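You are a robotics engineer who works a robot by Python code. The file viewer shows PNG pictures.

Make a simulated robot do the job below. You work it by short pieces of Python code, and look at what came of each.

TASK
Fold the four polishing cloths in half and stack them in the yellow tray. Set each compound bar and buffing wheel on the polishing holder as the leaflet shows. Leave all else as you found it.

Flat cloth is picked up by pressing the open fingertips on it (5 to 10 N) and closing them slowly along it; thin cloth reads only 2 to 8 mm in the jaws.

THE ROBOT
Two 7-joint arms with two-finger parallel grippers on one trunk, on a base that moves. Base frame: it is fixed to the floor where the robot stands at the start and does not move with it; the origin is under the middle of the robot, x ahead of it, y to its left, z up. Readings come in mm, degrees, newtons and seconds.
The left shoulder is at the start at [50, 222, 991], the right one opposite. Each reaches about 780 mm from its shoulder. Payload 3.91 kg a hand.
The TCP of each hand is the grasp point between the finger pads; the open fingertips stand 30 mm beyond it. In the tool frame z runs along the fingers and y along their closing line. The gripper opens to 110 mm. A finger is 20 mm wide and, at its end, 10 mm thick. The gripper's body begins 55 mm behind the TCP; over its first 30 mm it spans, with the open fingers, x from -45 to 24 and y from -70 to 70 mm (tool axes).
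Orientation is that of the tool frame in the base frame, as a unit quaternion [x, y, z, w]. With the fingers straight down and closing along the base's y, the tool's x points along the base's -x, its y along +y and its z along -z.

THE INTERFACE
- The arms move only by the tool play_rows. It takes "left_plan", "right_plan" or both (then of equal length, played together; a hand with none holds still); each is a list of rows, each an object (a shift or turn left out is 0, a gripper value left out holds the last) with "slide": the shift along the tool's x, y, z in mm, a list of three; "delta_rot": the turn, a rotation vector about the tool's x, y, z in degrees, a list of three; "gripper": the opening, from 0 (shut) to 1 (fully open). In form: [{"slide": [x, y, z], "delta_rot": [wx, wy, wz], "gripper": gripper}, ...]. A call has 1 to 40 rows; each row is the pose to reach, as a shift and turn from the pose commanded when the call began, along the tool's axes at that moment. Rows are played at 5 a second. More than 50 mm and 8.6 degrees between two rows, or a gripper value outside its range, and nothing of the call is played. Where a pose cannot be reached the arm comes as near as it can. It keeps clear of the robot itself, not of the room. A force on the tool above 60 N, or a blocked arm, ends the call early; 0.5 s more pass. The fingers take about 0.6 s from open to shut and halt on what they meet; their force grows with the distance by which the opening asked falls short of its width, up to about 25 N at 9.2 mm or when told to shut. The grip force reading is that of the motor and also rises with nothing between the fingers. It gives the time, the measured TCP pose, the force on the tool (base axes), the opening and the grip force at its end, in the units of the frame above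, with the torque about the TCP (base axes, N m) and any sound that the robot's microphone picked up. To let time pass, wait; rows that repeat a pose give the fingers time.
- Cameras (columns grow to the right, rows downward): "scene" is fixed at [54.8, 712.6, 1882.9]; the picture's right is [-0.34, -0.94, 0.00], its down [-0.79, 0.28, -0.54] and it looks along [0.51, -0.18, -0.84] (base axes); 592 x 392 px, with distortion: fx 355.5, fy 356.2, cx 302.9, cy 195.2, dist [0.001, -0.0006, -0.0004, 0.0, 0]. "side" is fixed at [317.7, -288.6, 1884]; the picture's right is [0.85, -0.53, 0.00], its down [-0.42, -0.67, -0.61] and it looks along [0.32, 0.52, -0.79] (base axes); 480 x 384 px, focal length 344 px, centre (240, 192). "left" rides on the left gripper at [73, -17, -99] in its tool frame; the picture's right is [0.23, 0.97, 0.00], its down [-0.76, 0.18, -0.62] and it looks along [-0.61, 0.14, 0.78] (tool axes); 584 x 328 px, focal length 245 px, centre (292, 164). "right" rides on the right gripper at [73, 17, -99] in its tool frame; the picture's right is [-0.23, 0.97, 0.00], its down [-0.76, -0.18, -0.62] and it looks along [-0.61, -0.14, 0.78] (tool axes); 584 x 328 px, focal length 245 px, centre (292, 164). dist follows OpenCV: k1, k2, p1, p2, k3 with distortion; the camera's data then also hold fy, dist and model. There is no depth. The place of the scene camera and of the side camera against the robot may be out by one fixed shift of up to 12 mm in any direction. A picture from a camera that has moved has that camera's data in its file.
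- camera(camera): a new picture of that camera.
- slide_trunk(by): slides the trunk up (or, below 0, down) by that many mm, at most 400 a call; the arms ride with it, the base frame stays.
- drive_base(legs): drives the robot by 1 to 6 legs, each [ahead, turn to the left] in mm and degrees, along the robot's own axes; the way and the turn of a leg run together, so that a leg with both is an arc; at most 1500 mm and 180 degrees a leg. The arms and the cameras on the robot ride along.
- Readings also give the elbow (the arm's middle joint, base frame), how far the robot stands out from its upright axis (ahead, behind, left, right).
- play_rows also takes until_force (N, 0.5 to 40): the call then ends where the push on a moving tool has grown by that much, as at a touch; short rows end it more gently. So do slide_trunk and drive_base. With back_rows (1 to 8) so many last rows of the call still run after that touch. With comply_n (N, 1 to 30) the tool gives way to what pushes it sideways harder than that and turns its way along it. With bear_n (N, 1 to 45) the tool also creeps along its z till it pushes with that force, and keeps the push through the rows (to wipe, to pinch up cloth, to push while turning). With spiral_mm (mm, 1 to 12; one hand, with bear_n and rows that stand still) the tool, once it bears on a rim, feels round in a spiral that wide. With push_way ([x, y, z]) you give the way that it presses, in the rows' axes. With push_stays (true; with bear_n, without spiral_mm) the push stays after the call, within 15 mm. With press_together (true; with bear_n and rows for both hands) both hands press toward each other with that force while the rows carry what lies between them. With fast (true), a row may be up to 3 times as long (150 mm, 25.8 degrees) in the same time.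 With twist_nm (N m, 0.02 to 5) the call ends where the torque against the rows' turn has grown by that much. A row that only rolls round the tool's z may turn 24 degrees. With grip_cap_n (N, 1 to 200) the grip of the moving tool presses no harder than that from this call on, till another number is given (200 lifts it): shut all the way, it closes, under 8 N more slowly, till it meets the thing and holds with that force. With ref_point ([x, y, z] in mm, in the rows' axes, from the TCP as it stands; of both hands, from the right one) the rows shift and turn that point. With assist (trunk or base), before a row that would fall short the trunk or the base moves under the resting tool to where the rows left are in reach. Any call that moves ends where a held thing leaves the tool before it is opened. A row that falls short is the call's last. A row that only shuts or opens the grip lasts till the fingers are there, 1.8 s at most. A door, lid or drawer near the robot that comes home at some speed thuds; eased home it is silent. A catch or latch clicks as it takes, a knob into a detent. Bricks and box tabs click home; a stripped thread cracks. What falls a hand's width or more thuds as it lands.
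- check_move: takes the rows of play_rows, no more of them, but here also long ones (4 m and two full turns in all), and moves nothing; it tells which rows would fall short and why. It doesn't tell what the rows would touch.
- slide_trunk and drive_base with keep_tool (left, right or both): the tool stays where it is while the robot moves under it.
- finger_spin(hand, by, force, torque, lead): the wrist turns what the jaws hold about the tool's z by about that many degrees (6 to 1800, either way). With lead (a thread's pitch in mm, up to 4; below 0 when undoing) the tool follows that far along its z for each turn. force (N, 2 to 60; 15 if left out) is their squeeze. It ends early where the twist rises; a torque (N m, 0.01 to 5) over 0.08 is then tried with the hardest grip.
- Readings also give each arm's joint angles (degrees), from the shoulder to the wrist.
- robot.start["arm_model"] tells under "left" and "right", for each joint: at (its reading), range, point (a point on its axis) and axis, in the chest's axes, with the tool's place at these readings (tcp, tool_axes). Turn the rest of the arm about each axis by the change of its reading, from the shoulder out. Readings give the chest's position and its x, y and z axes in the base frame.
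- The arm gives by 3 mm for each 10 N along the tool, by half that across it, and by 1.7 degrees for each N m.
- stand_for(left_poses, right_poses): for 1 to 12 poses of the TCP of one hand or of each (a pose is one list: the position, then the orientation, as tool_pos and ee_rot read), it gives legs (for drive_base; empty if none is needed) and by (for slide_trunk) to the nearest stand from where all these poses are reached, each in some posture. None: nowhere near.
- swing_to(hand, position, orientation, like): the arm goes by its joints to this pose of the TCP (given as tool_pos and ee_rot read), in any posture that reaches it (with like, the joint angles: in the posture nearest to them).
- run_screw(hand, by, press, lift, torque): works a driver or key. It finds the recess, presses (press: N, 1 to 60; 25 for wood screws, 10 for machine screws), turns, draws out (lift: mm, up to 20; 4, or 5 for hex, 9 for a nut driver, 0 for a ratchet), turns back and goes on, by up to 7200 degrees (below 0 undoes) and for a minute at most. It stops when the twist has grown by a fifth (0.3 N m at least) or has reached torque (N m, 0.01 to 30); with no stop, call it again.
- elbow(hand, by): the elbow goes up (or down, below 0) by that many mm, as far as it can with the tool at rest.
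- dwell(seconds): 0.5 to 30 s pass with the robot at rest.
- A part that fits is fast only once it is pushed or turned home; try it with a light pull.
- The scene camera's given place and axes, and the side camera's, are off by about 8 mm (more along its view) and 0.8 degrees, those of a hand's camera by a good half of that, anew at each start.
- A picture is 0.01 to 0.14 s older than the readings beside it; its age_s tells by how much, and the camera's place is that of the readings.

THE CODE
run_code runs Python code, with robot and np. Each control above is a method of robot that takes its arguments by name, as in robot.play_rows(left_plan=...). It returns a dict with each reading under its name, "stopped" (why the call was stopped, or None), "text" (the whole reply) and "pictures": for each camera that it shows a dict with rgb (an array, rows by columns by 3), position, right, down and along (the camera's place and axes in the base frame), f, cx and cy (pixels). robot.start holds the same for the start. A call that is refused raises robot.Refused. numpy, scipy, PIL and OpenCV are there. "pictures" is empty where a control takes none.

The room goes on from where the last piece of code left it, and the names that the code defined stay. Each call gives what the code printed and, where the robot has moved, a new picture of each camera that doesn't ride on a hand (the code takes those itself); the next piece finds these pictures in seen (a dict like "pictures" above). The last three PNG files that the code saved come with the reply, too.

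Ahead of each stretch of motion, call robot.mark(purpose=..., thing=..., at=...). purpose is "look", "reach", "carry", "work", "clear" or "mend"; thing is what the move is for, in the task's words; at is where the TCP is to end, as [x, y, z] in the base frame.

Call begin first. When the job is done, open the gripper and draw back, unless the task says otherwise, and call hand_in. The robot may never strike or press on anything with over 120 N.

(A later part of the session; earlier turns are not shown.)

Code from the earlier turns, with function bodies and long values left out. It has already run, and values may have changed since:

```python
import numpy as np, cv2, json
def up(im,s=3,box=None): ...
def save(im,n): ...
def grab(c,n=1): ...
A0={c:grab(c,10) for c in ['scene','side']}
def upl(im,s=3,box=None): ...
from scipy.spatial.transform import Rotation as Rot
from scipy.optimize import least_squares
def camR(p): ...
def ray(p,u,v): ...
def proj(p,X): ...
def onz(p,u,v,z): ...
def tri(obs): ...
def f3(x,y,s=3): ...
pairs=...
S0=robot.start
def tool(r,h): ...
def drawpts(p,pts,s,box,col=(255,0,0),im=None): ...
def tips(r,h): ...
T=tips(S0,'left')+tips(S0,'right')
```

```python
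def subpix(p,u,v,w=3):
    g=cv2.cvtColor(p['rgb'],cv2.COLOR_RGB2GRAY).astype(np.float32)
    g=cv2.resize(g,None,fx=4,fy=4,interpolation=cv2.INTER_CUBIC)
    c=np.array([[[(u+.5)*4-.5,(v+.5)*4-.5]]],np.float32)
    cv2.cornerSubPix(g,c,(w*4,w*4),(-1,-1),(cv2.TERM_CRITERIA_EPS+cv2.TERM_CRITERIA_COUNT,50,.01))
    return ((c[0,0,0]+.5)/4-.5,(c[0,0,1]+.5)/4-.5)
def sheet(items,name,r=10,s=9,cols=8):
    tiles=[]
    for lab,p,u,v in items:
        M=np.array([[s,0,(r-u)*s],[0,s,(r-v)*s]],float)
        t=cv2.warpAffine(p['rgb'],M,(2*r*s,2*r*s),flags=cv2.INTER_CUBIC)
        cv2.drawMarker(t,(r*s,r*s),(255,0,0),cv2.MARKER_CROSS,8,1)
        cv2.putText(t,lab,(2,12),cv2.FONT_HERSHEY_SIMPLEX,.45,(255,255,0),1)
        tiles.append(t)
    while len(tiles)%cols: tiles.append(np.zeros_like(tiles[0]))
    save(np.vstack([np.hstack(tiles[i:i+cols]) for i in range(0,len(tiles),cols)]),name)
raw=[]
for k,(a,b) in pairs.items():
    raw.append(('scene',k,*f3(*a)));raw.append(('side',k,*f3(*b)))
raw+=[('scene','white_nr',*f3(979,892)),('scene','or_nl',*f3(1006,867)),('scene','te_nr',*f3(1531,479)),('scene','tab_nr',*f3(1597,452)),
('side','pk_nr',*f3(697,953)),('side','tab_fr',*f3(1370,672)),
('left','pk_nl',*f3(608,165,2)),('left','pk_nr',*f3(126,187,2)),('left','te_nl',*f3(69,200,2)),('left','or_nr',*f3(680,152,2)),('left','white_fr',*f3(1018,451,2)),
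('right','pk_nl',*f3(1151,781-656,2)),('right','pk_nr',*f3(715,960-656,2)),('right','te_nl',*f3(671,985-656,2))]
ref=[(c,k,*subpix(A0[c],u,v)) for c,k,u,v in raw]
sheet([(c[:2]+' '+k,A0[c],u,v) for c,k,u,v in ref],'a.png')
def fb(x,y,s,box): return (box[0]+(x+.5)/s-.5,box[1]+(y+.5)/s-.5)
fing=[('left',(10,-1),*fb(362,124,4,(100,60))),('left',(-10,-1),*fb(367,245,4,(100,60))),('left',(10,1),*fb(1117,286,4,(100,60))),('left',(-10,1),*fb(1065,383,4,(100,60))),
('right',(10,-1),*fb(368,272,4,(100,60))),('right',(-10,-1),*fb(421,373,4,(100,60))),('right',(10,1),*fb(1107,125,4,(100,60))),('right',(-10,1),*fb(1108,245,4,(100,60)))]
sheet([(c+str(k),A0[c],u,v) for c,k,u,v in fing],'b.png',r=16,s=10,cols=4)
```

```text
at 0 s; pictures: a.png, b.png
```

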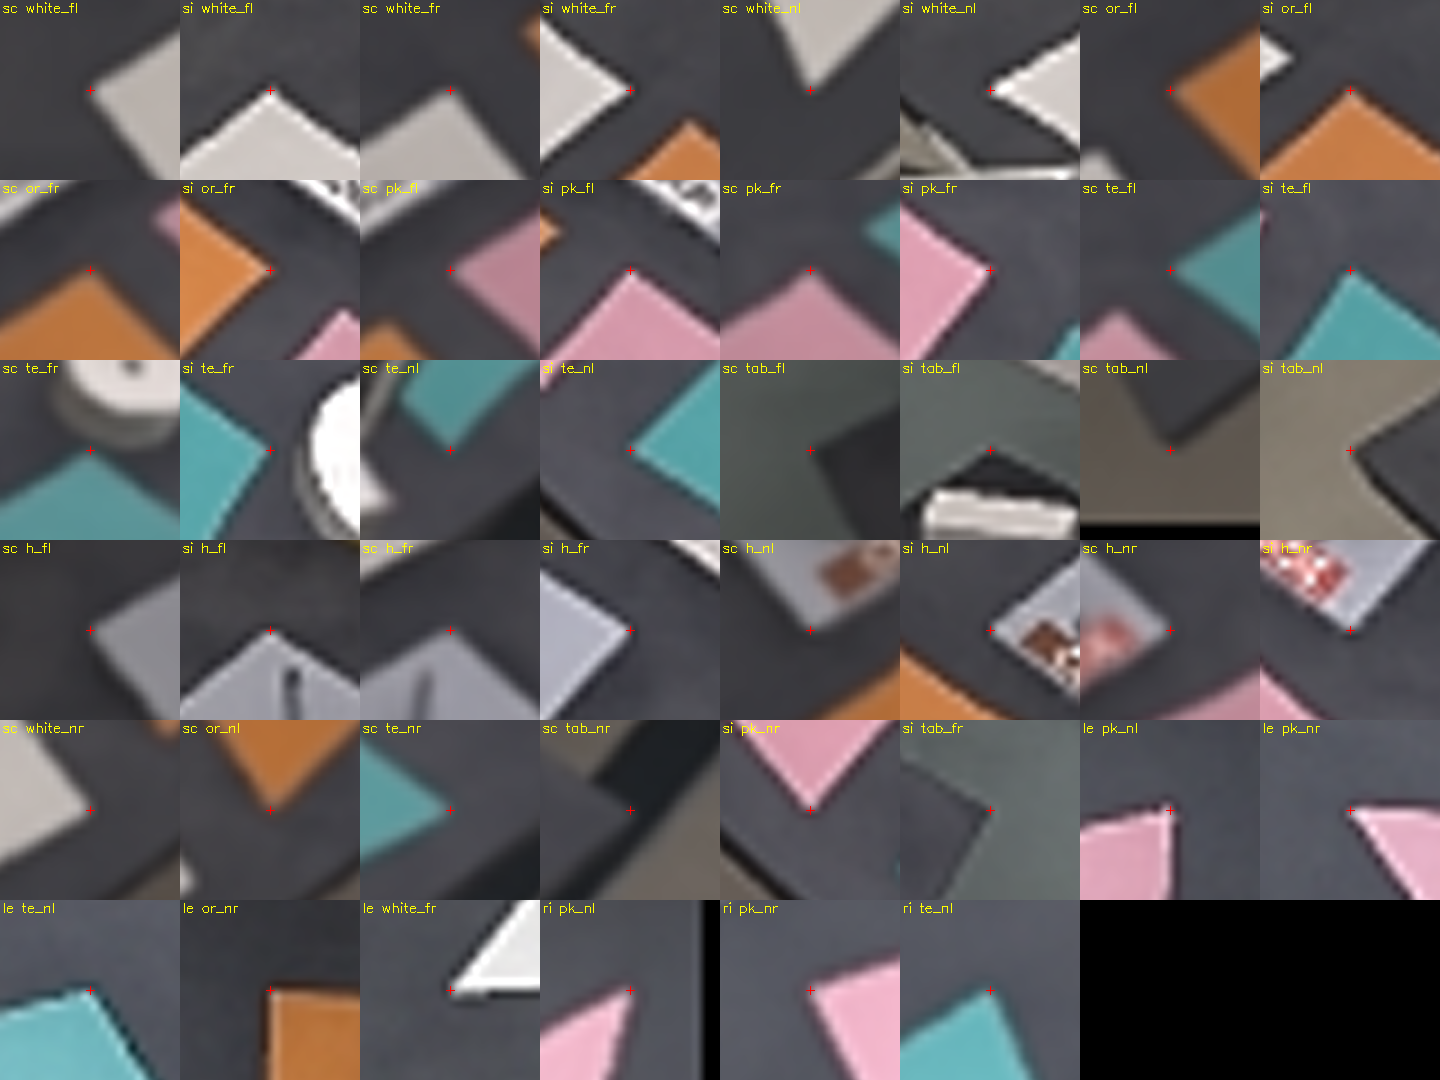

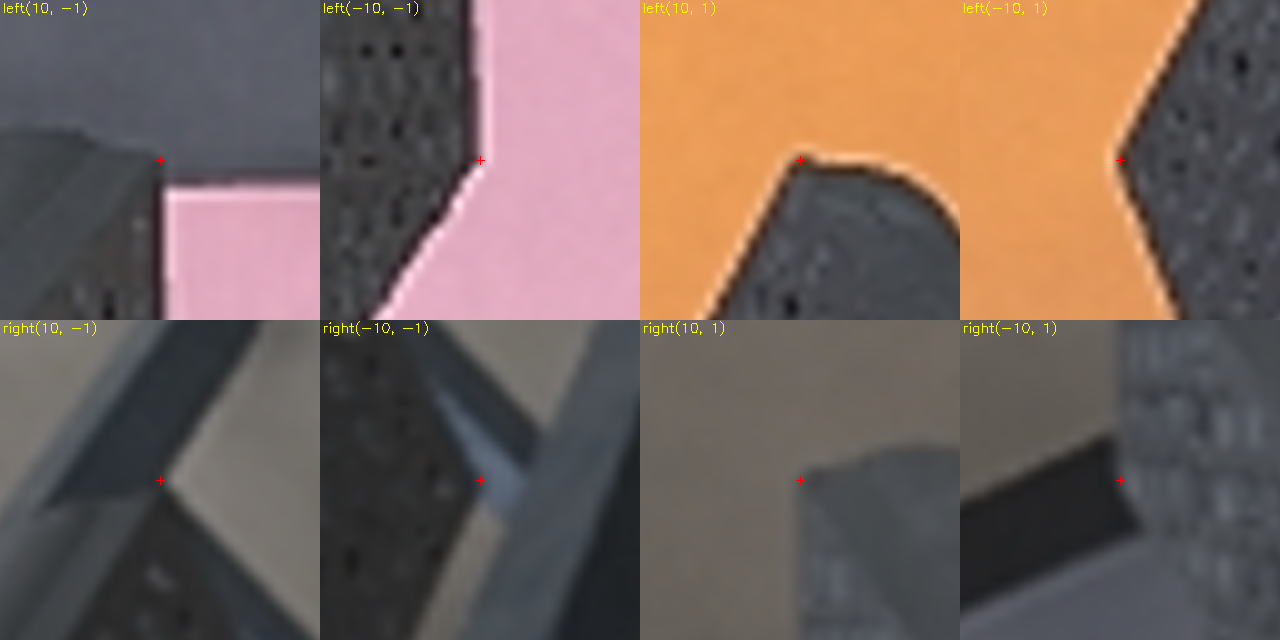

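```python
CAMS=['scene','side','left','right']
CORR={c:np.zeros(6) for c in CAMS}
for c in CAMS: A0[c]['name']=c
def fix(p,corr=None):
    k=(corr or CORR)[p['name']]
    R=camR(p); R2=Rot.from_rotvec(np.radians(k[3:])).as_matrix()@R
    q=dict(p); q['position']=np.array(p['position'],float)+R.T@k[:3]; q['right'],q['down'],q['along']=R2; return q
OBS=[]  # (pic, pointname, u, v, sigma)
FIXOBS=[] # (pic, X, u, v, sigma)
KIND={} # name-> 'table'|'free'|'plate'
for c,k,u,v in ref:
    if k.startswith('tab') : continue
    OBS.append((A0[c],k,u,v,0.5)); KIND[k]='plate' if k.startswith('h_') else 'table'
for c,(x,sy),u,v in fing:
    t,R=tool(S0,c); FIXOBS.append((A0[c],t+R@np.array([x,sy*55,30]),u,v,1.0))
t,R=tool(S0,'right')
FIXOBS.append((A0['scene'],t+R@np.array([10,64,29]),*fb(893,595,7,(380,130)),1.0))
FIXOBS.append((A0['scene'],t+R@np.array([-10,64,29]),*fb(862,560,7,(380,130)),1.0))
ZT=845.;ZP=855.;PT={};ZTOUCH=[]
def BA(verbose=True):
    global ZT,ZP
    names=sorted({o[1] for o in OBS})
    for n in names:
        if n not in PT:
            o=[o for o in OBS if o[1]==n]
            PT[n]=onz(fix(o[0][0]),o[0][2],o[0][3],ZT) if (len(o)<2 or KIND[n]!='free') else tri([(fix(a[0]),a[2],a[3]) for a in o])[0]
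    x0=np.concatenate([CORR[c] for c in CAMS]+[[ZT,ZP]]+[PT[n] for n in names])
    idx={n:26+3*i for i,n in enumerate(names)}
    pics={id(o[0]):o[0] for o in OBS+FIXOBS}
    def res(x,det=False):
        corr={c:x[6*i:6*i+6] for i,c in enumerate(CAMS)}
        F={k:fix(p,corr) for k,p in pics.items()}
        for q in F.values(): q['R']=np.array([q['right'],q['down'],q['along']])
        def pr(q,X):
            c=q['R']@(X-q['position']); return np.array([q['cx']+q['f']*c[0]/c[2],q['cy']+q.get('fy',q['f'])*c[1]/c[2]])
        r=[(pr(F[id(p)],x[idx[n]:idx[n]+3])-[u,v])/s for p,n,u,v,s in OBS]
        r+=[(pr(F[id(p)],X)-[u,v])/s for p,X,u,v,s in FIXOBS]
        if det: return r
        for c in CAMS:
            sp,sr=(10,.7) if c in('scene','side') else (3.5,.4)
            r.append(corr[c]/np.array([sp,sp,sp*1.3,sr,sr,sr]))
        for n in names:
            if KIND[n]=='table': r.append([(x[idx[n]+2]-x[24]-1)/.5])
            if KIND[n]=='plate': r.append([(x[idx[n]+2]-x[25])/.3])
        for z in ZTOUCH: r.append([(x[24]-z)/.7])
        return np.concatenate(r)
    s=least_squares(res,x0,loss='soft_l1',f_scale=2)
    x=s.x
    for i,c in enumerate(CAMS): CORR[c]=x[6*i:6*i+6]
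    ZT,ZP=x[24],x[25]
    for n in names: PT[n]=x[idx[n]:idx[n]+3]
    if verbose:
        C=np.linalg.pinv(s.jac.T@s.jac);sd=np.sqrt(np.diag(C))
        print('ZT',round(ZT,1),round(sd[24],1),'ZP',round(ZP,1),'cost',round(s.cost,1))
        for c in CAMS: print(c,np.array2string(CORR[c],precision=2))
        r=res(x,True)
        for o,e in zip(OBS+FIXOBS,r):
            if np.abs(e).max()>2: print('  big',o[0]['name'],o[1],e*o[4])
        return {n:sd[idx[n]:idx[n]+3] for n in names}
sd=BA()
for n in PT: print(n,PT[n],sd[n])
for c,k,u,v in ref:
    if k.startswith('tab'): print(c,k,onz(fix(A0[c]),u,v,ZT))
```

```text
ZT 846.1 1.8 ZP 856.7 cost 8.7
scene [ 2.8   3.49 -3.43  0.59  0.43  0.38]
side [ 6.42 -3.39 -4.01 -0.17 -0.24 -0.22]
left [3.42 1.3  2.43 0.04 0.16 0.06]
right [ 5.12  2.17 -0.63  0.15 -0.15  0.31]
h_fl [796.3 606.6 856.7] [4.5 4.9 2.6]
h_fr [925.6 184.3 856.7] [4.8 2.8 2.6]
h_nl [614.9 551.7 856.7] [3.2 4.3 2.6]
h_nr [743.6 129.3 856.7] [3.4 2.2 2.6]
or_fl [573.3 586.6 847.1] [3.1 4.5 1.9]
or_fr [642.3 345.  847.1] [3.  3.  1.9]
or_nl [329.  519.1 847.1] [2.4 4.2 1.9]
or_nr [397.9 277.5 847.1] [1.  0.9 1.9]
pk_fl [657.1 312.7 847.1] [3.  2.8 1.9]
pk_fr [727.1  71.9 847.2] [3.4 2.1 1.9]
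pk_nl [412.4 244.5 847.1] [1.  0.8 1.9]
pk_nr [481.3   3.8 847.1] [1.4 0.9 1.8]
te_fl [740.6  38.9 847.1] [3.4 2.  1.9]
te_fr [ 810.2 -203.6  847.1] [4.2 2.8 1.9]
te_nl [495.7 -28.7 847.1] [1.5 1.  1.8]
te_nr [ 566.1 -271.5  847.1] [3.4 3.7 1.9]
white_fl [490.2 860.1 847.1] [3.6 6.5 1.9]
white_fr [558.9 618.3 847.1] [2.6 4.6 1.8]
white_nl [245.  792.4 847.1] [3.  6.1 1.9]
white_nr [314.7 551.1 847.1] [2.4 4.4 1.9]
scene tab_fl [ 954.8 1105.3  846.1]
side tab_fl [ 952.4 1101.3  846.1]
scene tab_nl [188.8 870.4 846.1]
side tab_nl [192.  872.  846.1]
scene tab_nr [ 575.4 -373.7  846.1]
side tab_fr [1336.8 -141.2  846.1]
at 0 s; pictures: none, as the robot has not moved
```

```python
a=np.array([190.5,871.]);b=np.array([575.4,-373.7])
TH=np.arctan2(-(a-b)[0],(a-b)[1]);print('table angle',np.degrees(TH), np.degrees(np.arctan2(1103-871,953.5-190.5)))
TH=np.radians(17.0)
ex=np.array([np.cos(TH),np.sin(TH),0]);ey=np.array([-np.sin(TH),np.cos(TH),0]);ez=np.array([0,0,1.])
RT=np.array([ex,ey,ez]).T
def W(a,b=None,z=None):
    if b is None: return RT@np.asarray(a,float)
    return RT@np.array([a,b,z],float)
def Tb(X): return np.asarray(X,float)@RT
def ortho(p,z,ar,br,s=1.0,grid=50,raw=False):
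    q=p if raw else fix(p)
    H=int((ar[1]-ar[0])*s);Wd=int((br[1]-br[0])*s)
    aa=ar[1]-(np.arange(H))/s;bb=br[1]-(np.arange(Wd))/s
    Bm,Am=np.meshgrid(bb,aa)
    X=np.stack([Am,Bm,np.full_like(Am,z)],-1)@RT.T
    uv=proj(q,X).astype(np.float32)
    back=((X-q['position'])@camR(q)[2])<=0; uv[back]=-10
    im=cv2.remap(q['rgb'],uv[...,0],uv[...,1],cv2.INTER_CUBIC)
    if grid:
        ov=im.copy()
        for g in np.arange(np.ceil(ar[0]/grid)*grid,ar[1],grid):
            y=int(round((ar[1]-g)*s));cv2.line(ov,(0,y),(Wd,y),(0,255,255),1);cv2.putText(im,str(int(g)),(2,y-2),cv2.FONT_HERSHEY_SIMPLEX,.4,(255,255,0),1);cv2.putText(ov,str(int(g)),(2,y-2),cv2.FONT_HERSHEY_SIMPLEX,.4,(255,255,0),1)
        for g in np.arange(np.ceil(br[0]/grid)*grid,br[1],grid):
            x=int(round((br[1]-g)*s));cv2.line(ov,(x,0),(x,H),(0,255,255),1);cv2.putText(im,str(int(g)),(x+2,12),cv2.FONT_HERSHEY_SIMPLEX,.4,(255,255,0),1);cv2.putText(ov,str(int(g)),(x+2,12),cv2.FONT_HERSHEY_SIMPLEX,.4,(255,255,0),1)
        im=cv2.addWeighted(im,.75,ov,.25,0)
    return im
for n in PT: print(n,Tb(PT[n]))
print(Tb([190.5,871,0]),Tb([575.4,-373.7,0]),Tb([953.5,1103,0]))
save(ortho(A0['side'],ZT,(380,1300),(-580,830),1.1),'a.png')
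save(ortho(A0['scene'],ZT,(380,1300),(-580,830),1.1),'b.png')
```

```text
table angle 17.183237299475955 16.9125712766818
h_fl [938.9 347.3 856.7]
h_fr [939.1 -94.4 856.7]
h_nl [749.3 347.8 856.7]
h_nr [748.9 -93.8 856.7]
or_fl [719.8 393.3 847.1]
or_fr [715.1 142.1 847.1]
or_nl [466.4 400.2 847.1]
or_nr [461.7 149.  847.1]
pk_fl [719.8 106.9 847.1]
pk_fr [ 716.3 -143.8  847.2]
pk_nl [465.9 113.3 847.1]
pk_nr [ 461.4 -137.1  847.1]
te_fl [ 719.6 -179.3  847.1]
te_fr [ 715.2 -431.6  847.1]
te_nl [ 465.6 -172.4  847.1]
te_nr [ 461.9 -425.2  847.1]
white_fl [720.2 679.2 847.1]
white_fr [715.2 427.9 847.1]
white_nl [465.9 686.2 847.1]
white_nr [462.1 435.  847.1]
[436.8 777.2   0. ] [ 441.  -525.6    0. ] [1234.3  776.     0. ]
at 0 s; pictures: a.png, b.png
```

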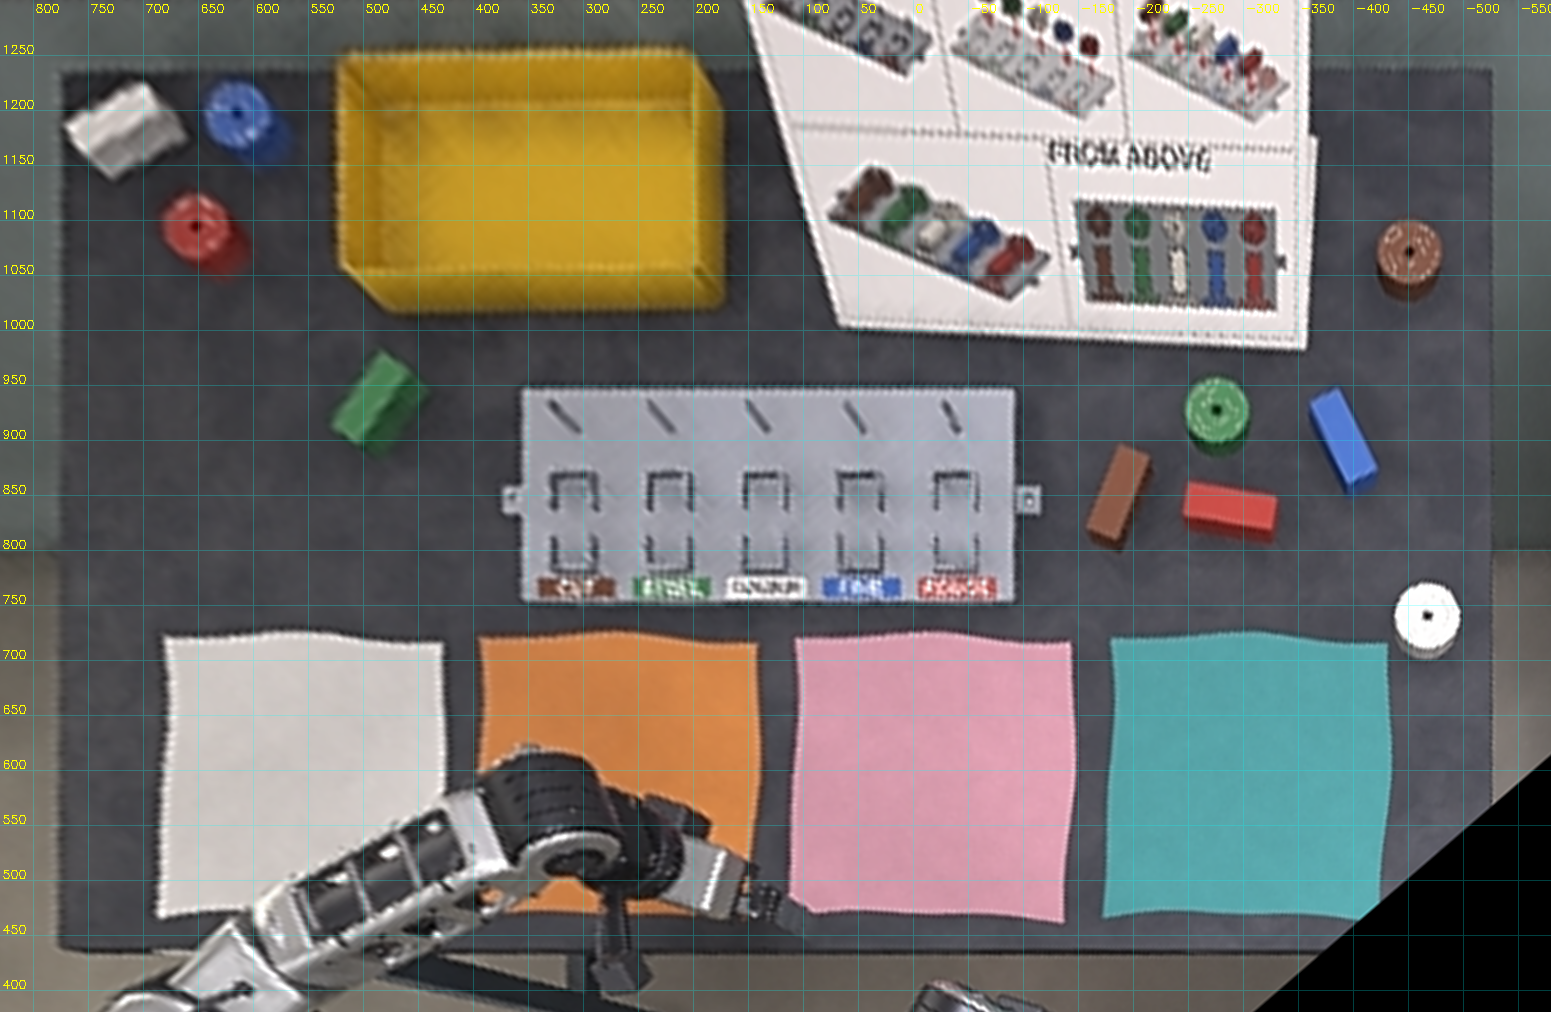

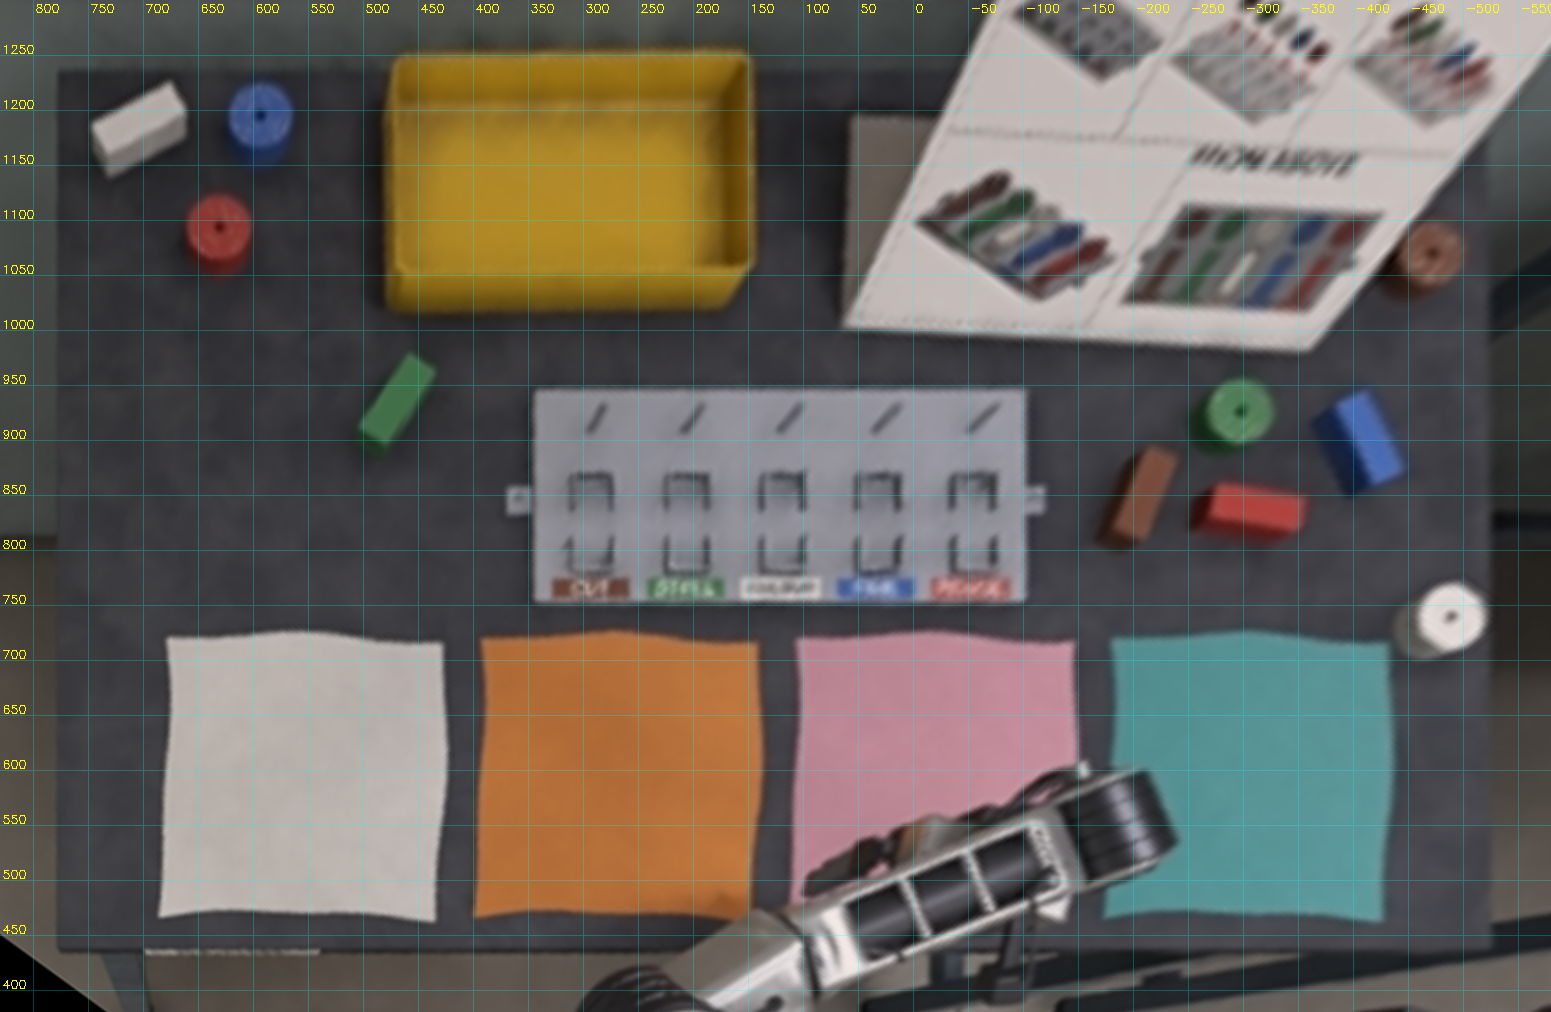

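```python
save(upl(A0['scene']['rgb'],5,(200,200,592,392)),'a.png')
save(upl(A0['side']['rgb'],5,(0,150,260,384)),'b.png')
def Rdown(yaw,tilt=0,frame=True):
    # yaw: direction of tool x in the table frame (deg); tilt: fingers lean toward +a by that much
    R=np.array([[np.cos(np.radians(yaw)),np.sin(np.radians(yaw)),0],[np.sin(np.radians(yaw)),-np.cos(np.radians(yaw)),0],[0,0,-1]]).T
    R=Rot.from_euler('y',-tilt,degrees=True).as_matrix()@R
    return RT@R
def pose(X,R): return list(map(float,X))+list(map(float,Rot.from_matrix(R).as_quat()))
for tilt in (0,20,40):
  for aa in (1060,1170):
    r=robot.stand_for(left_poses=[pose(W(aa,430,ZT+35),Rdown(90,tilt))],right_poses=[pose(W(aa,220,ZT+35),Rdown(-90,tilt))])
    print(tilt,aa,r['text'])
```

```text
0 1060 legs: None
by: None
0 1170 legs: None
by: None
20 1060 legs: None
by: None
20 1170 legs: None
by: None
40 1060 legs: None
by: None
40 1170 legs: None
by: None
at 0 s; pictures: scene, side, a.png, b.png
```

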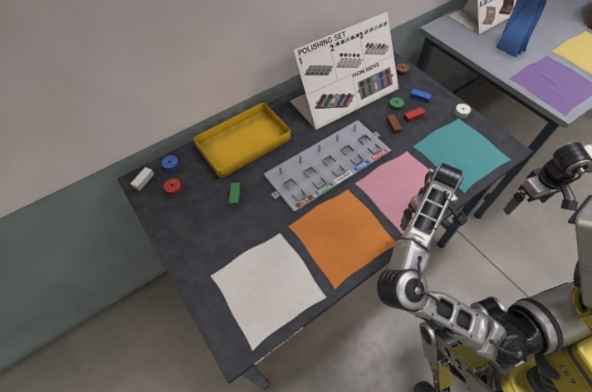

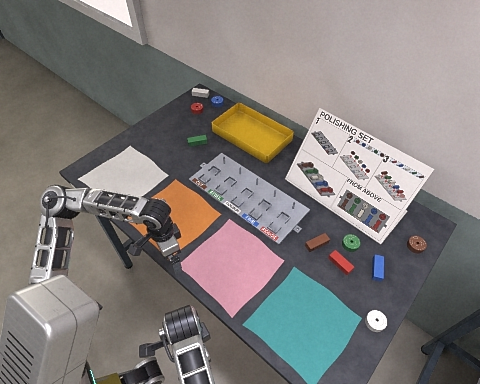

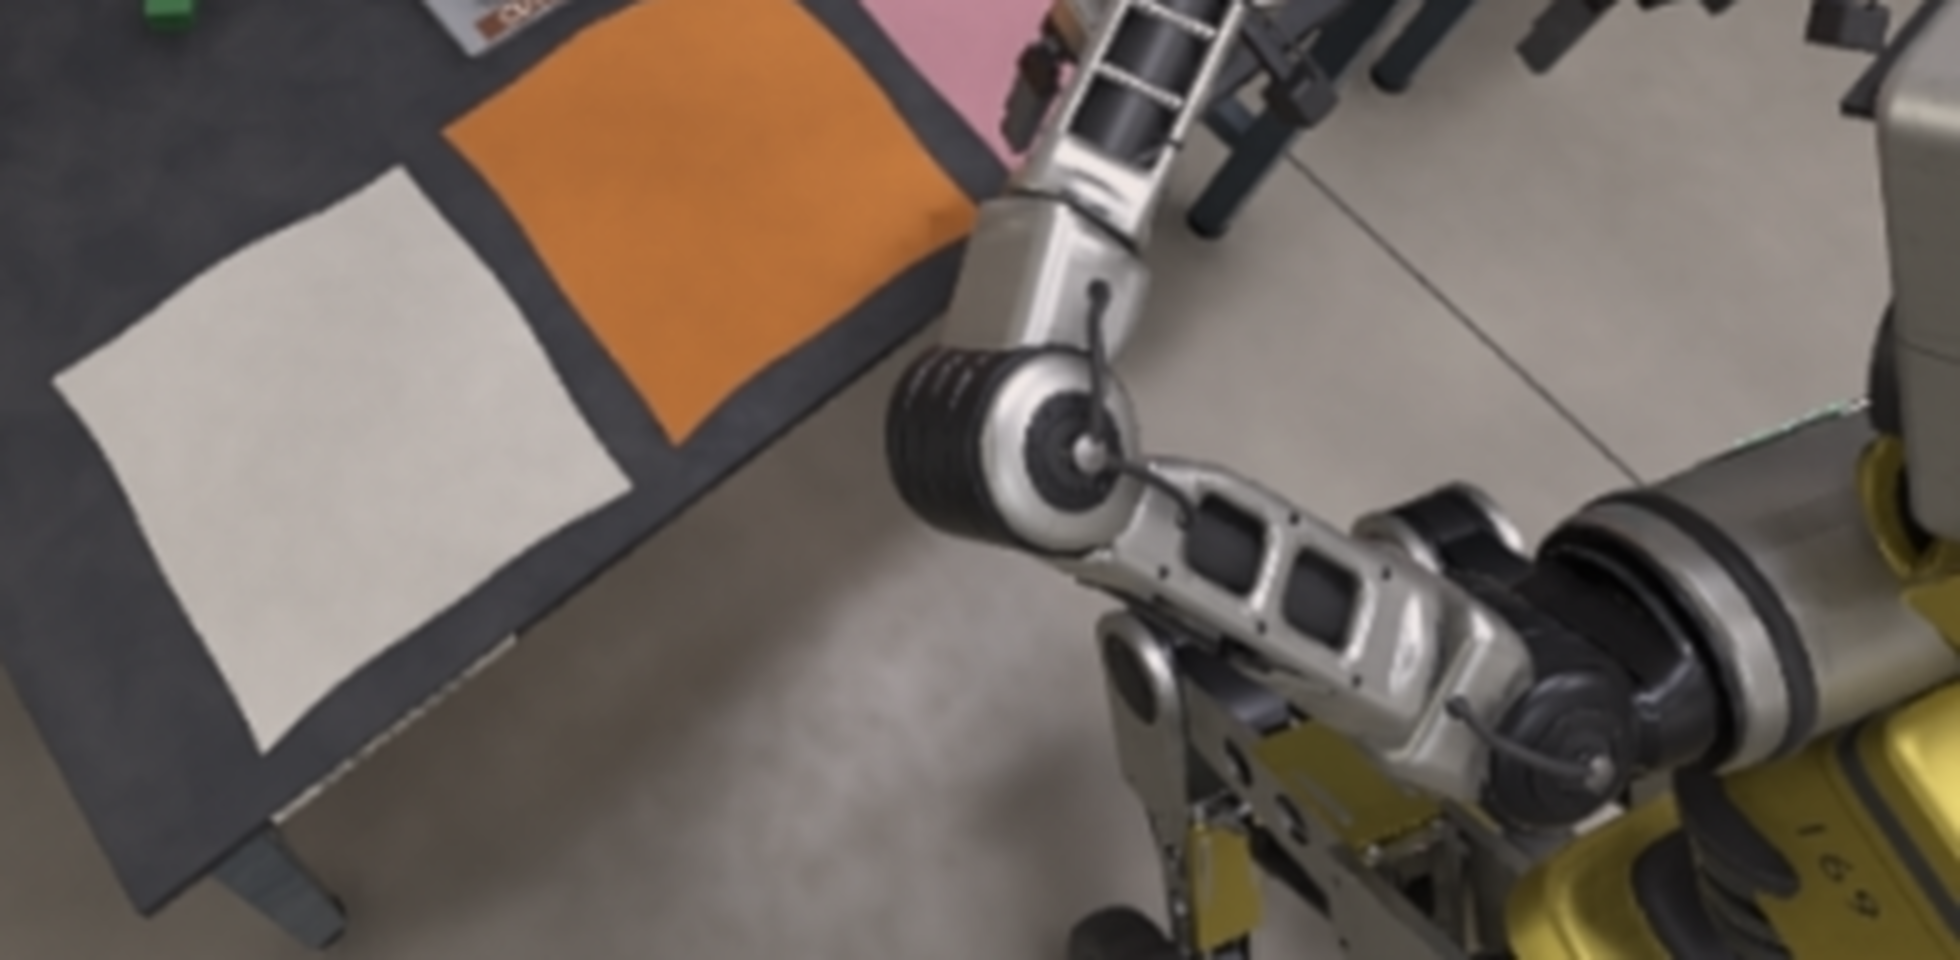

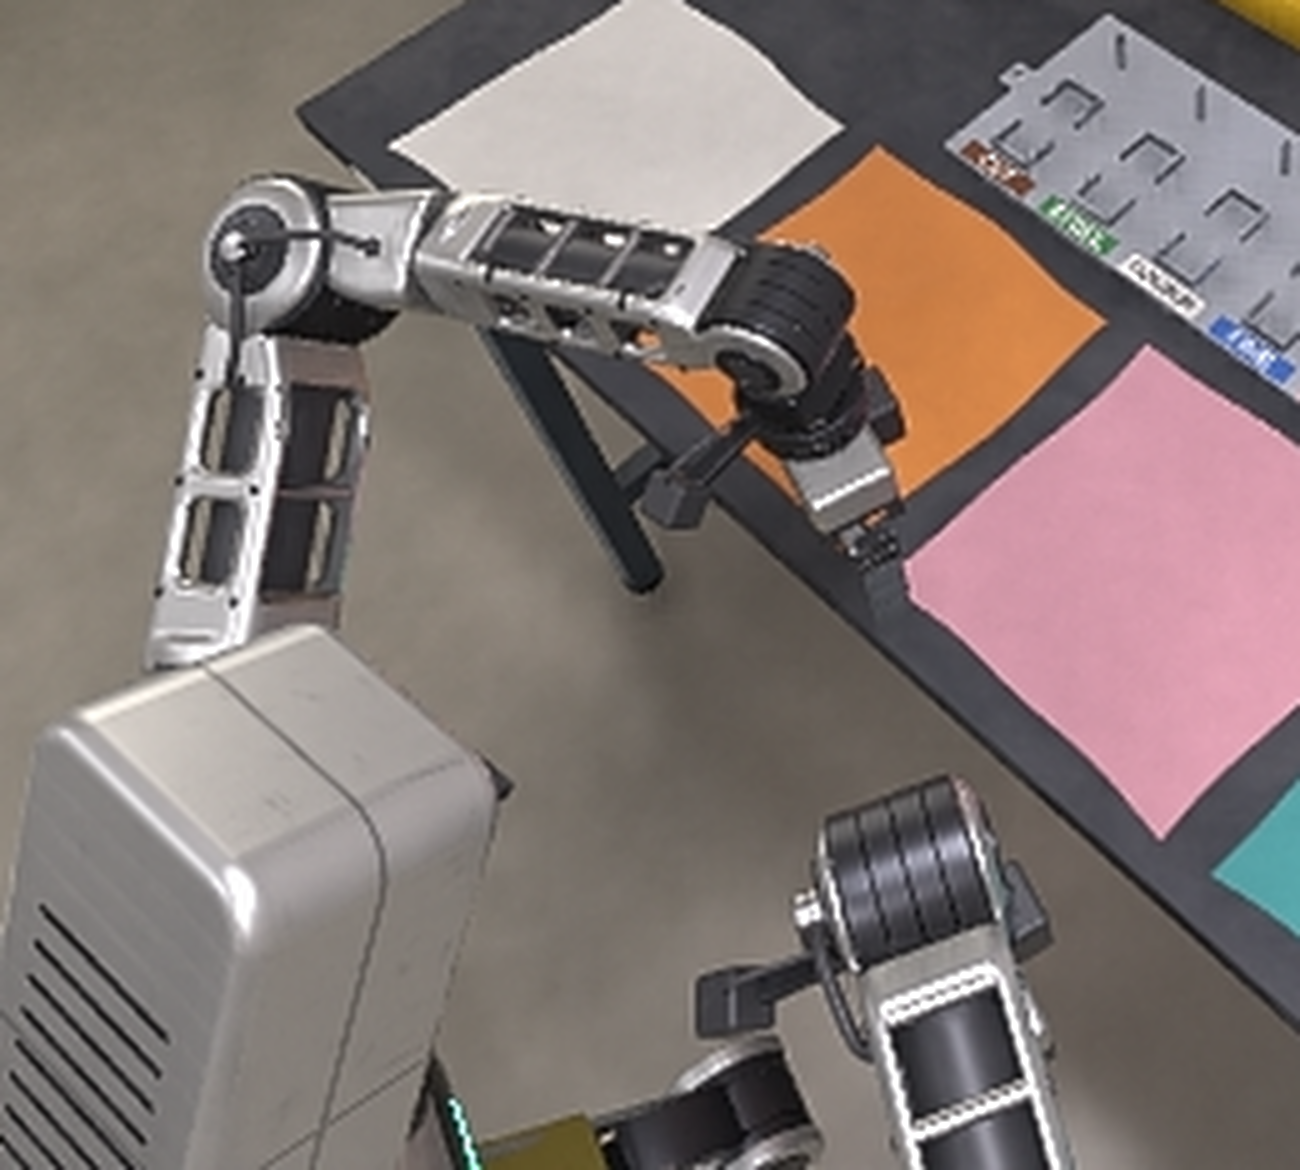

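```python
def standinfo(r):
    if r.get('legs') is None: return None
    x,y,h=CUR['robot x, y, heading'];h=np.radians(h)
    for d,t in r['legs']:
        t=np.radians(t)
        if abs(t)<1e-6: x+=d*np.cos(h);y+=d*np.sin(h)
        else: x+=d/t*(np.sin(h+t)-np.sin(h));y-=d/t*(np.cos(h+t)-np.cos(h))
        h+=t
    return Tb([x,y,0])[:2],round(np.degrees(h-TH),1),r['by'],r['legs']
CUR=dict(S0)
for aa in (600,750,850,950,1060,1170):
    r=robot.stand_for(left_poses=[pose(W(aa,430,ZT+35),Rdown(180,0))])
    print('L',aa,standinfo(r))
    r=robot.stand_for(left_poses=[pose(W(aa,430,ZT+35),Rdown(90,0))],right_poses=[pose(W(aa,220,ZT+35),Rdown(-90,0))])
    print('both',aa,standinfo(r))
```

```text
L 600 (array([94.8, 51. ]), np.float64(-17.0), 0.0, [[0.0, 45.0], [106.1, 0.0], [0.0, -45.0]])
both 600 (array([232.4, 244.1]), np.float64(-17.0), 0.0, [[0.0, 63.4], [335.4, 0.0], [0.0, -63.4]])
L 750 (array([238.2,   7. ]), np.float64(-17.0), 0.0, [[0.0, 18.4], [237.2, 0.0], [0.0, -18.4]])
both 750 (array([304.1, 222.2]), np.float64(-2.0), 0.0, [[0.0, 53.1], [375.0, 0.0], [0.0, -38.1]])
L 850 (array([232.4, 244.1]), np.float64(-32.0), 0.0, [[0.0, 63.4], [335.4, 0.0], [0.0, -78.4]])
both 850 (array([304.1, 222.2]), np.float64(-2.0), 100.0, [[0.0, 53.1], [375.0, 0.0], [0.0, -38.1]])
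L 950 (array([232.4, 244.1]), np.float64(-47.0), 100.0, [[0.0, 63.4], [335.4, 0.0], [0.0, -93.4]])
both 950 None
L 1060 None
both 1060 None
L 1170 None
both 1170 None
at 0 s; pictures: scene, side
```

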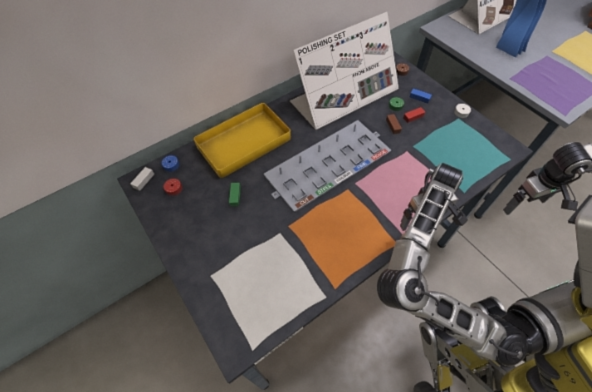

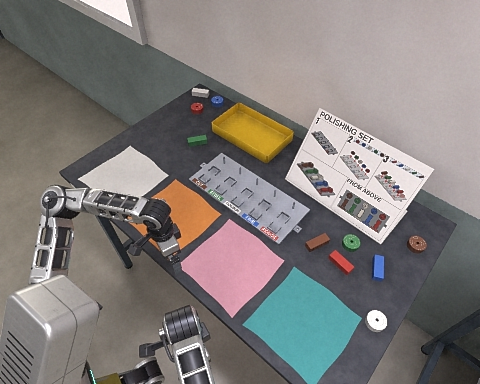

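```python
AM=S0['arm_model']
def rodr(ax,th):
    K=np.array([[0,-ax[2],ax[1]],[ax[2],0,-ax[0]],[-ax[1],ax[0],0]]);return np.eye(3)+np.sin(th)*K+(1-np.cos(th))*K@K
MOD={}
for h in('left','right'):
    m=AM[h];ax=np.array(m['axis']);ax/=np.linalg.norm(ax,axis=1)[:,None]
    MOD[h]=dict(ax=ax,pt=np.array(m['point']),at=np.array(m['at']),rg=np.array(m['range']),tcp=np.array(m['tcp']),R=np.array(m['tool_axes']).T)
def fk(h,q,full=False):
    m=MOD[h];R=np.eye(3);t=np.zeros(3);pts=[];axs=[]
    for i in range(7):
        pts.append(R@m['pt'][i]+t);axs.append(R@m['ax'][i])
        Ri=rodr(m['ax'][i],np.radians(q[i]-m['at'][i]));ti=m['pt'][i]-Ri@m['pt'][i]
        t=R@ti+t;R=R@Ri
    if full: return R@m['tcp']+t,R@m['R'],np.array(pts),np.array(axs)
    return R@m['tcp']+t,R@m['R']
def ik(h,X,R,q0,it=150,margin=2):
    m=MOD[h];q=np.array(q0,float);lo=m['rg'][:,0]+margin;hi=m['rg'][:,1]-margin
    for k in range(it):
        p,Rc,pts,axs=fk(h,q,True)
        e=np.r_[X-p,200*Rot.from_matrix(R@Rc.T).as_rotvec()]
        if np.linalg.norm(e)<.2: break
        J=np.vstack([np.cross(axs,p-pts).T,200*axs.T])
        free=np.ones(7,bool)
        for _ in range(3):
            Jf=J*free;dq=np.degrees(Jf.T@np.linalg.solve(Jf@Jf.T+100*np.eye(6),e))
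            bad=((q>=hi)&(dq>0))|((q<=lo)&(dq<0))
            if not bad.any(): break
            free&=~bad
        dq*=min(1,10/(np.abs(dq).max()+1e-9));q=np.clip(q+dq,lo,hi)
    return q,np.linalg.norm(e[:3]),np.degrees(np.linalg.norm(e[3:])/200)
for h in MOD:
    m=MOD[h];print(h,np.linalg.norm(m['pt'][3]-m['pt'][1]),np.linalg.norm(m['pt'][5]-m['pt'][3]),np.linalg.norm(m['tcp']-m['pt'][5]))
    q=m['at'].copy();q[3]=2;p,R,pts,_=fk(h,q,True);print(' max wrist',np.linalg.norm(pts[5]-pts[1]))
    for e in (10,20,30): q[3]=e;p,R,pts,_=fk(h,q,True);print(' ',e,np.linalg.norm(pts[5]-pts[1]))
sc=fix(A0['scene']);si=fix(A0['side'])
def ony(p,u,v,y):
    o,d=ray(p,u,v);return o+d*(y-o[1])/d[1]
for y in (120,160,200,240): print('knee L',y,ony(sc,*fb(1135,670,5,(200,200)),y),'wheel',ony(sc,*fb(1120,910,5,(200,200)),y))
for y in (-80,-120,-160,-200): print('knee R',y,ony(sc,*fb(1420,510,5,(200,200)),y),ony(si,*fb(700,1090,5,(0,150)),y))
for y in (60,30,0,-30): print('led',y,ony(sc,*fb(1740,440,5,(200,200)),y),ony(si,*fb(455,1105,5,(0,150)),y))
print('leg feet',Tb(onz(si,*fb(643,585,5,(0,150)),0)),Tb(onz(sc,*fb(1205,230,5,(200,200)),0)),Tb(onz(sc,*fb(1390,82,5,(200,200)),0)),Tb(onz(sc,*fb(325,930,5,(200,200)),0)))
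```

```text
left 298.3572020246872 288.70687556759015 190.00002631578766
 max wrist 586.3160219184423
  10 586.9545589414431
  20 583.7334923656276
  30 576.0710919883329
right 298.23557802515785 288.69430198741367 190.00010526312875
 max wrist 586.1702167780531
  10 586.8248307020582
  20 583.6247152927562
  30 575.9840664101832
knee L 120 [171.4 120.  297.7] wheel [  8.9 120.  -31.3]
knee L 160 [163.2 160.  405. ] wheel [ 11.6 160.   98.2]
knee L 200 [154.9 200.  512.2] wheel [ 14.3 200.  227.7]
knee L 240 [146.7 240.  619.5] wheel [ 17.1 240.  357.2]
knee R -80 [189.1 -80.  485.1] [ 238.   -80.  1187.6]
knee R -120 [ 196.2 -120.   414.4] [ 254.1 -120.  1320.1]
knee R -160 [ 203.3 -160.   343.7] [ 270.2 -160.  1452.6]
knee R -200 [ 210.3 -200.   273. ] [ 286.3 -200.  1585.2]
led 60 [ 112.9   60.  1028. ] [ 97.7  60.  921.4]
led 30 [115.9  30.  988.6] [ 116.9   30.  1004. ]
led 0 [118.8   0.  949.2] [ 136.2    0.  1086.5]
led -30 [121.7 -30.  909.8] [ 155.4  -30.  1169. ]
leg feet [475.  720.6   0. ] [ 476.3 -467.    -0. ] [ 477.8 -793.3   -0. ] [473.6 735.4   0. ]
at 0 s; pictures: none, as the robot has not moved
```

```python
for nm,aa,bb,tilt in [('far',900,-50,0),('far',950,-50,0),('far',1000,-50,0),('far',1050,-50,0),('far',950,200,0),('far',1000,200,0),('far',1050,200,0),('tray',1115,326,30),('tray',1115,326,45),('tray',1170,326,60),('peg',905,300,0),('brownwheel',1052,-447,30)]:
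    for h in ('left','right'):
        r=robot.stand_for(**{h+'_poses':[pose(W(aa,bb,ZT+35),Rdown(180,tilt))]})
        print(nm,aa,bb,tilt,h,standinfo(r))
```

```text
far 900 -50 0 left (array([216.3, -64.6]), np.float64(-77.0), 0.0, [[225.0, 0.0], [0.0, -60.0]])
far 900 -50 0 right (array([238.2,   7. ]), np.float64(43.0), 100.0, [[0.0, 18.4], [237.2, 0.0], [0.0, 41.6]])
far 950 -50 0 left (array([238.2,   7. ]), np.float64(-77.0), 100.0, [[0.0, 18.4], [237.2, 0.0], [0.0, -78.4]])
far 950 -50 0 right (array([238.2,   7. ]), np.float64(73.0), 100.0, [[0.0, 18.4], [237.2, 0.0], [0.0, 71.6]])
far 1000 -50 0 left (array([238.2,   7. ]), np.float64(-77.0), 100.0, [[0.0, 18.4], [237.2, 0.0], [0.0, -78.4]])
far 1000 -50 0 right (array([238.2,   7. ]), np.float64(73.0), 100.0, [[0.0, 18.4], [237.2, 0.0], [0.0, 71.6]])
far 1050 -50 0 left None
far 1050 -50 0 right None
far 950 200 0 left (array([238.2,   7. ]), np.float64(-47.0), 100.0, [[0.0, 18.4], [237.2, 0.0], [0.0, -48.4]])
far 950 200 0 right (array([232.4, 244.1]), np.float64(73.0), 100.0, [[0.0, 63.4], [335.4, 0.0], [0.0, 26.6]])
far 1000 200 0 left (array([232.4, 244.1]), np.float64(-77.0), 100.0, [[0.0, 63.4], [335.4, 0.0], [0.0, -123.4]])
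far 1000 200 0 right (array([232.4, 244.1]), np.float64(73.0), 100.0, [[0.0, 63.4], [335.4, 0.0], [0.0, 26.6]])
far 1050 200 0 left None
far 1050 200 0 right None
tray 1115 326 30 left None
tray 1115 326 30 right None
tray 1115 326 45 left (array([232.4, 244.1]), np.float64(-77.0), 0.0, [[0.0, 63.4], [335.4, 0.0], [0.0, -123.4]])
tray 1115 326 45 right (array([232.4, 244.1]), np.float64(73.0), 0.0, [[0.0, 63.4], [335.4, 0.0], [0.0, 26.6]])
tray 1170 326 60 left (array([232.4, 244.1]), np.float64(-77.0), 0.0, [[0.0, 63.4], [335.4, 0.0], [0.0, -123.4]])
tray 1170 326 60 right (array([232.4, 244.1]), np.float64(73.0), 0.0, [[0.0, 63.4], [335.4, 0.0], [0.0, 26.6]])
peg 905 300 0 left (array([232.4, 244.1]), np.float64(-47.0), 100.0, [[0.0, 63.4], [335.4, 0.0], [0.0, -93.4]])
peg 905 300 0 right (array([232.4, 244.1]), np.float64(73.0), 0.0, [[0.0, 63.4], [335.4, 0.0], [0.0, 26.6]])
brownwheel 1052 -447 30 left (array([ 244. , -230.1]), np.float64(-77.0), 0.0, [[0.0, -26.6], [335.4, 0.0], [0.0, -33.4]])
brownwheel 1052 -447 30 right (array([ 244. , -230.1]), np.float64(43.0), -100.0, [[0.0, -26.6], [335.4, 0.0], [0.0, 86.6]])
at 0 s; pictures: scene, side
```

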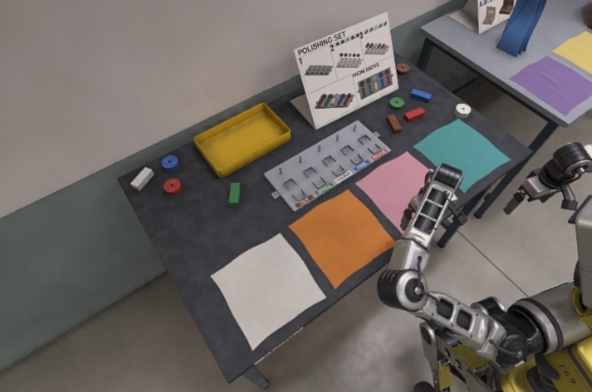

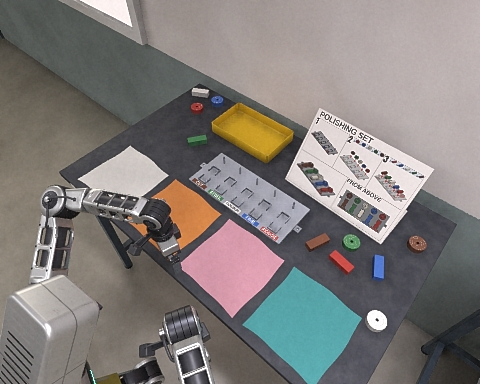

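```python
for z in (ZT+35,ZT+150,ZT+250):
  for bb,aa in [(-16,920),(56,950),(127,970),(199,990)]:
    r=robot.stand_for(left_poses=[pose(W(aa,bb+200,z),Rdown(180,0))],right_poses=[pose(W(aa,bb-200,z),Rdown(180,0))])
    print(z,aa,bb,standinfo(r))
# tray rim
def f_(x,y,s,box): return fb(x,y,s,box)
save(upl(A0['scene']['rgb'],12,(185,95,300,185)),'a.png')
save(upl(A0['side']['rgb'],12,(180,75,300,170)),'b.png')
```

```text
881.0996767692463 920 -16 None
881.0996767692463 950 56 None
881.0996767692463 970 127 None
881.0996767692463 990 199 None
996.0996767692463 920 -16 None
996.0996767692463 950 56 None
996.0996767692463 970 127 None
996.0996767692463 990 199 None
1096.0996767692463 920 -16 None
1096.0996767692463 950 56 None
1096.0996767692463 970 127 None
1096.0996767692463 990 199 None
at 0 s; pictures: scene, side, a.png, b.png
```

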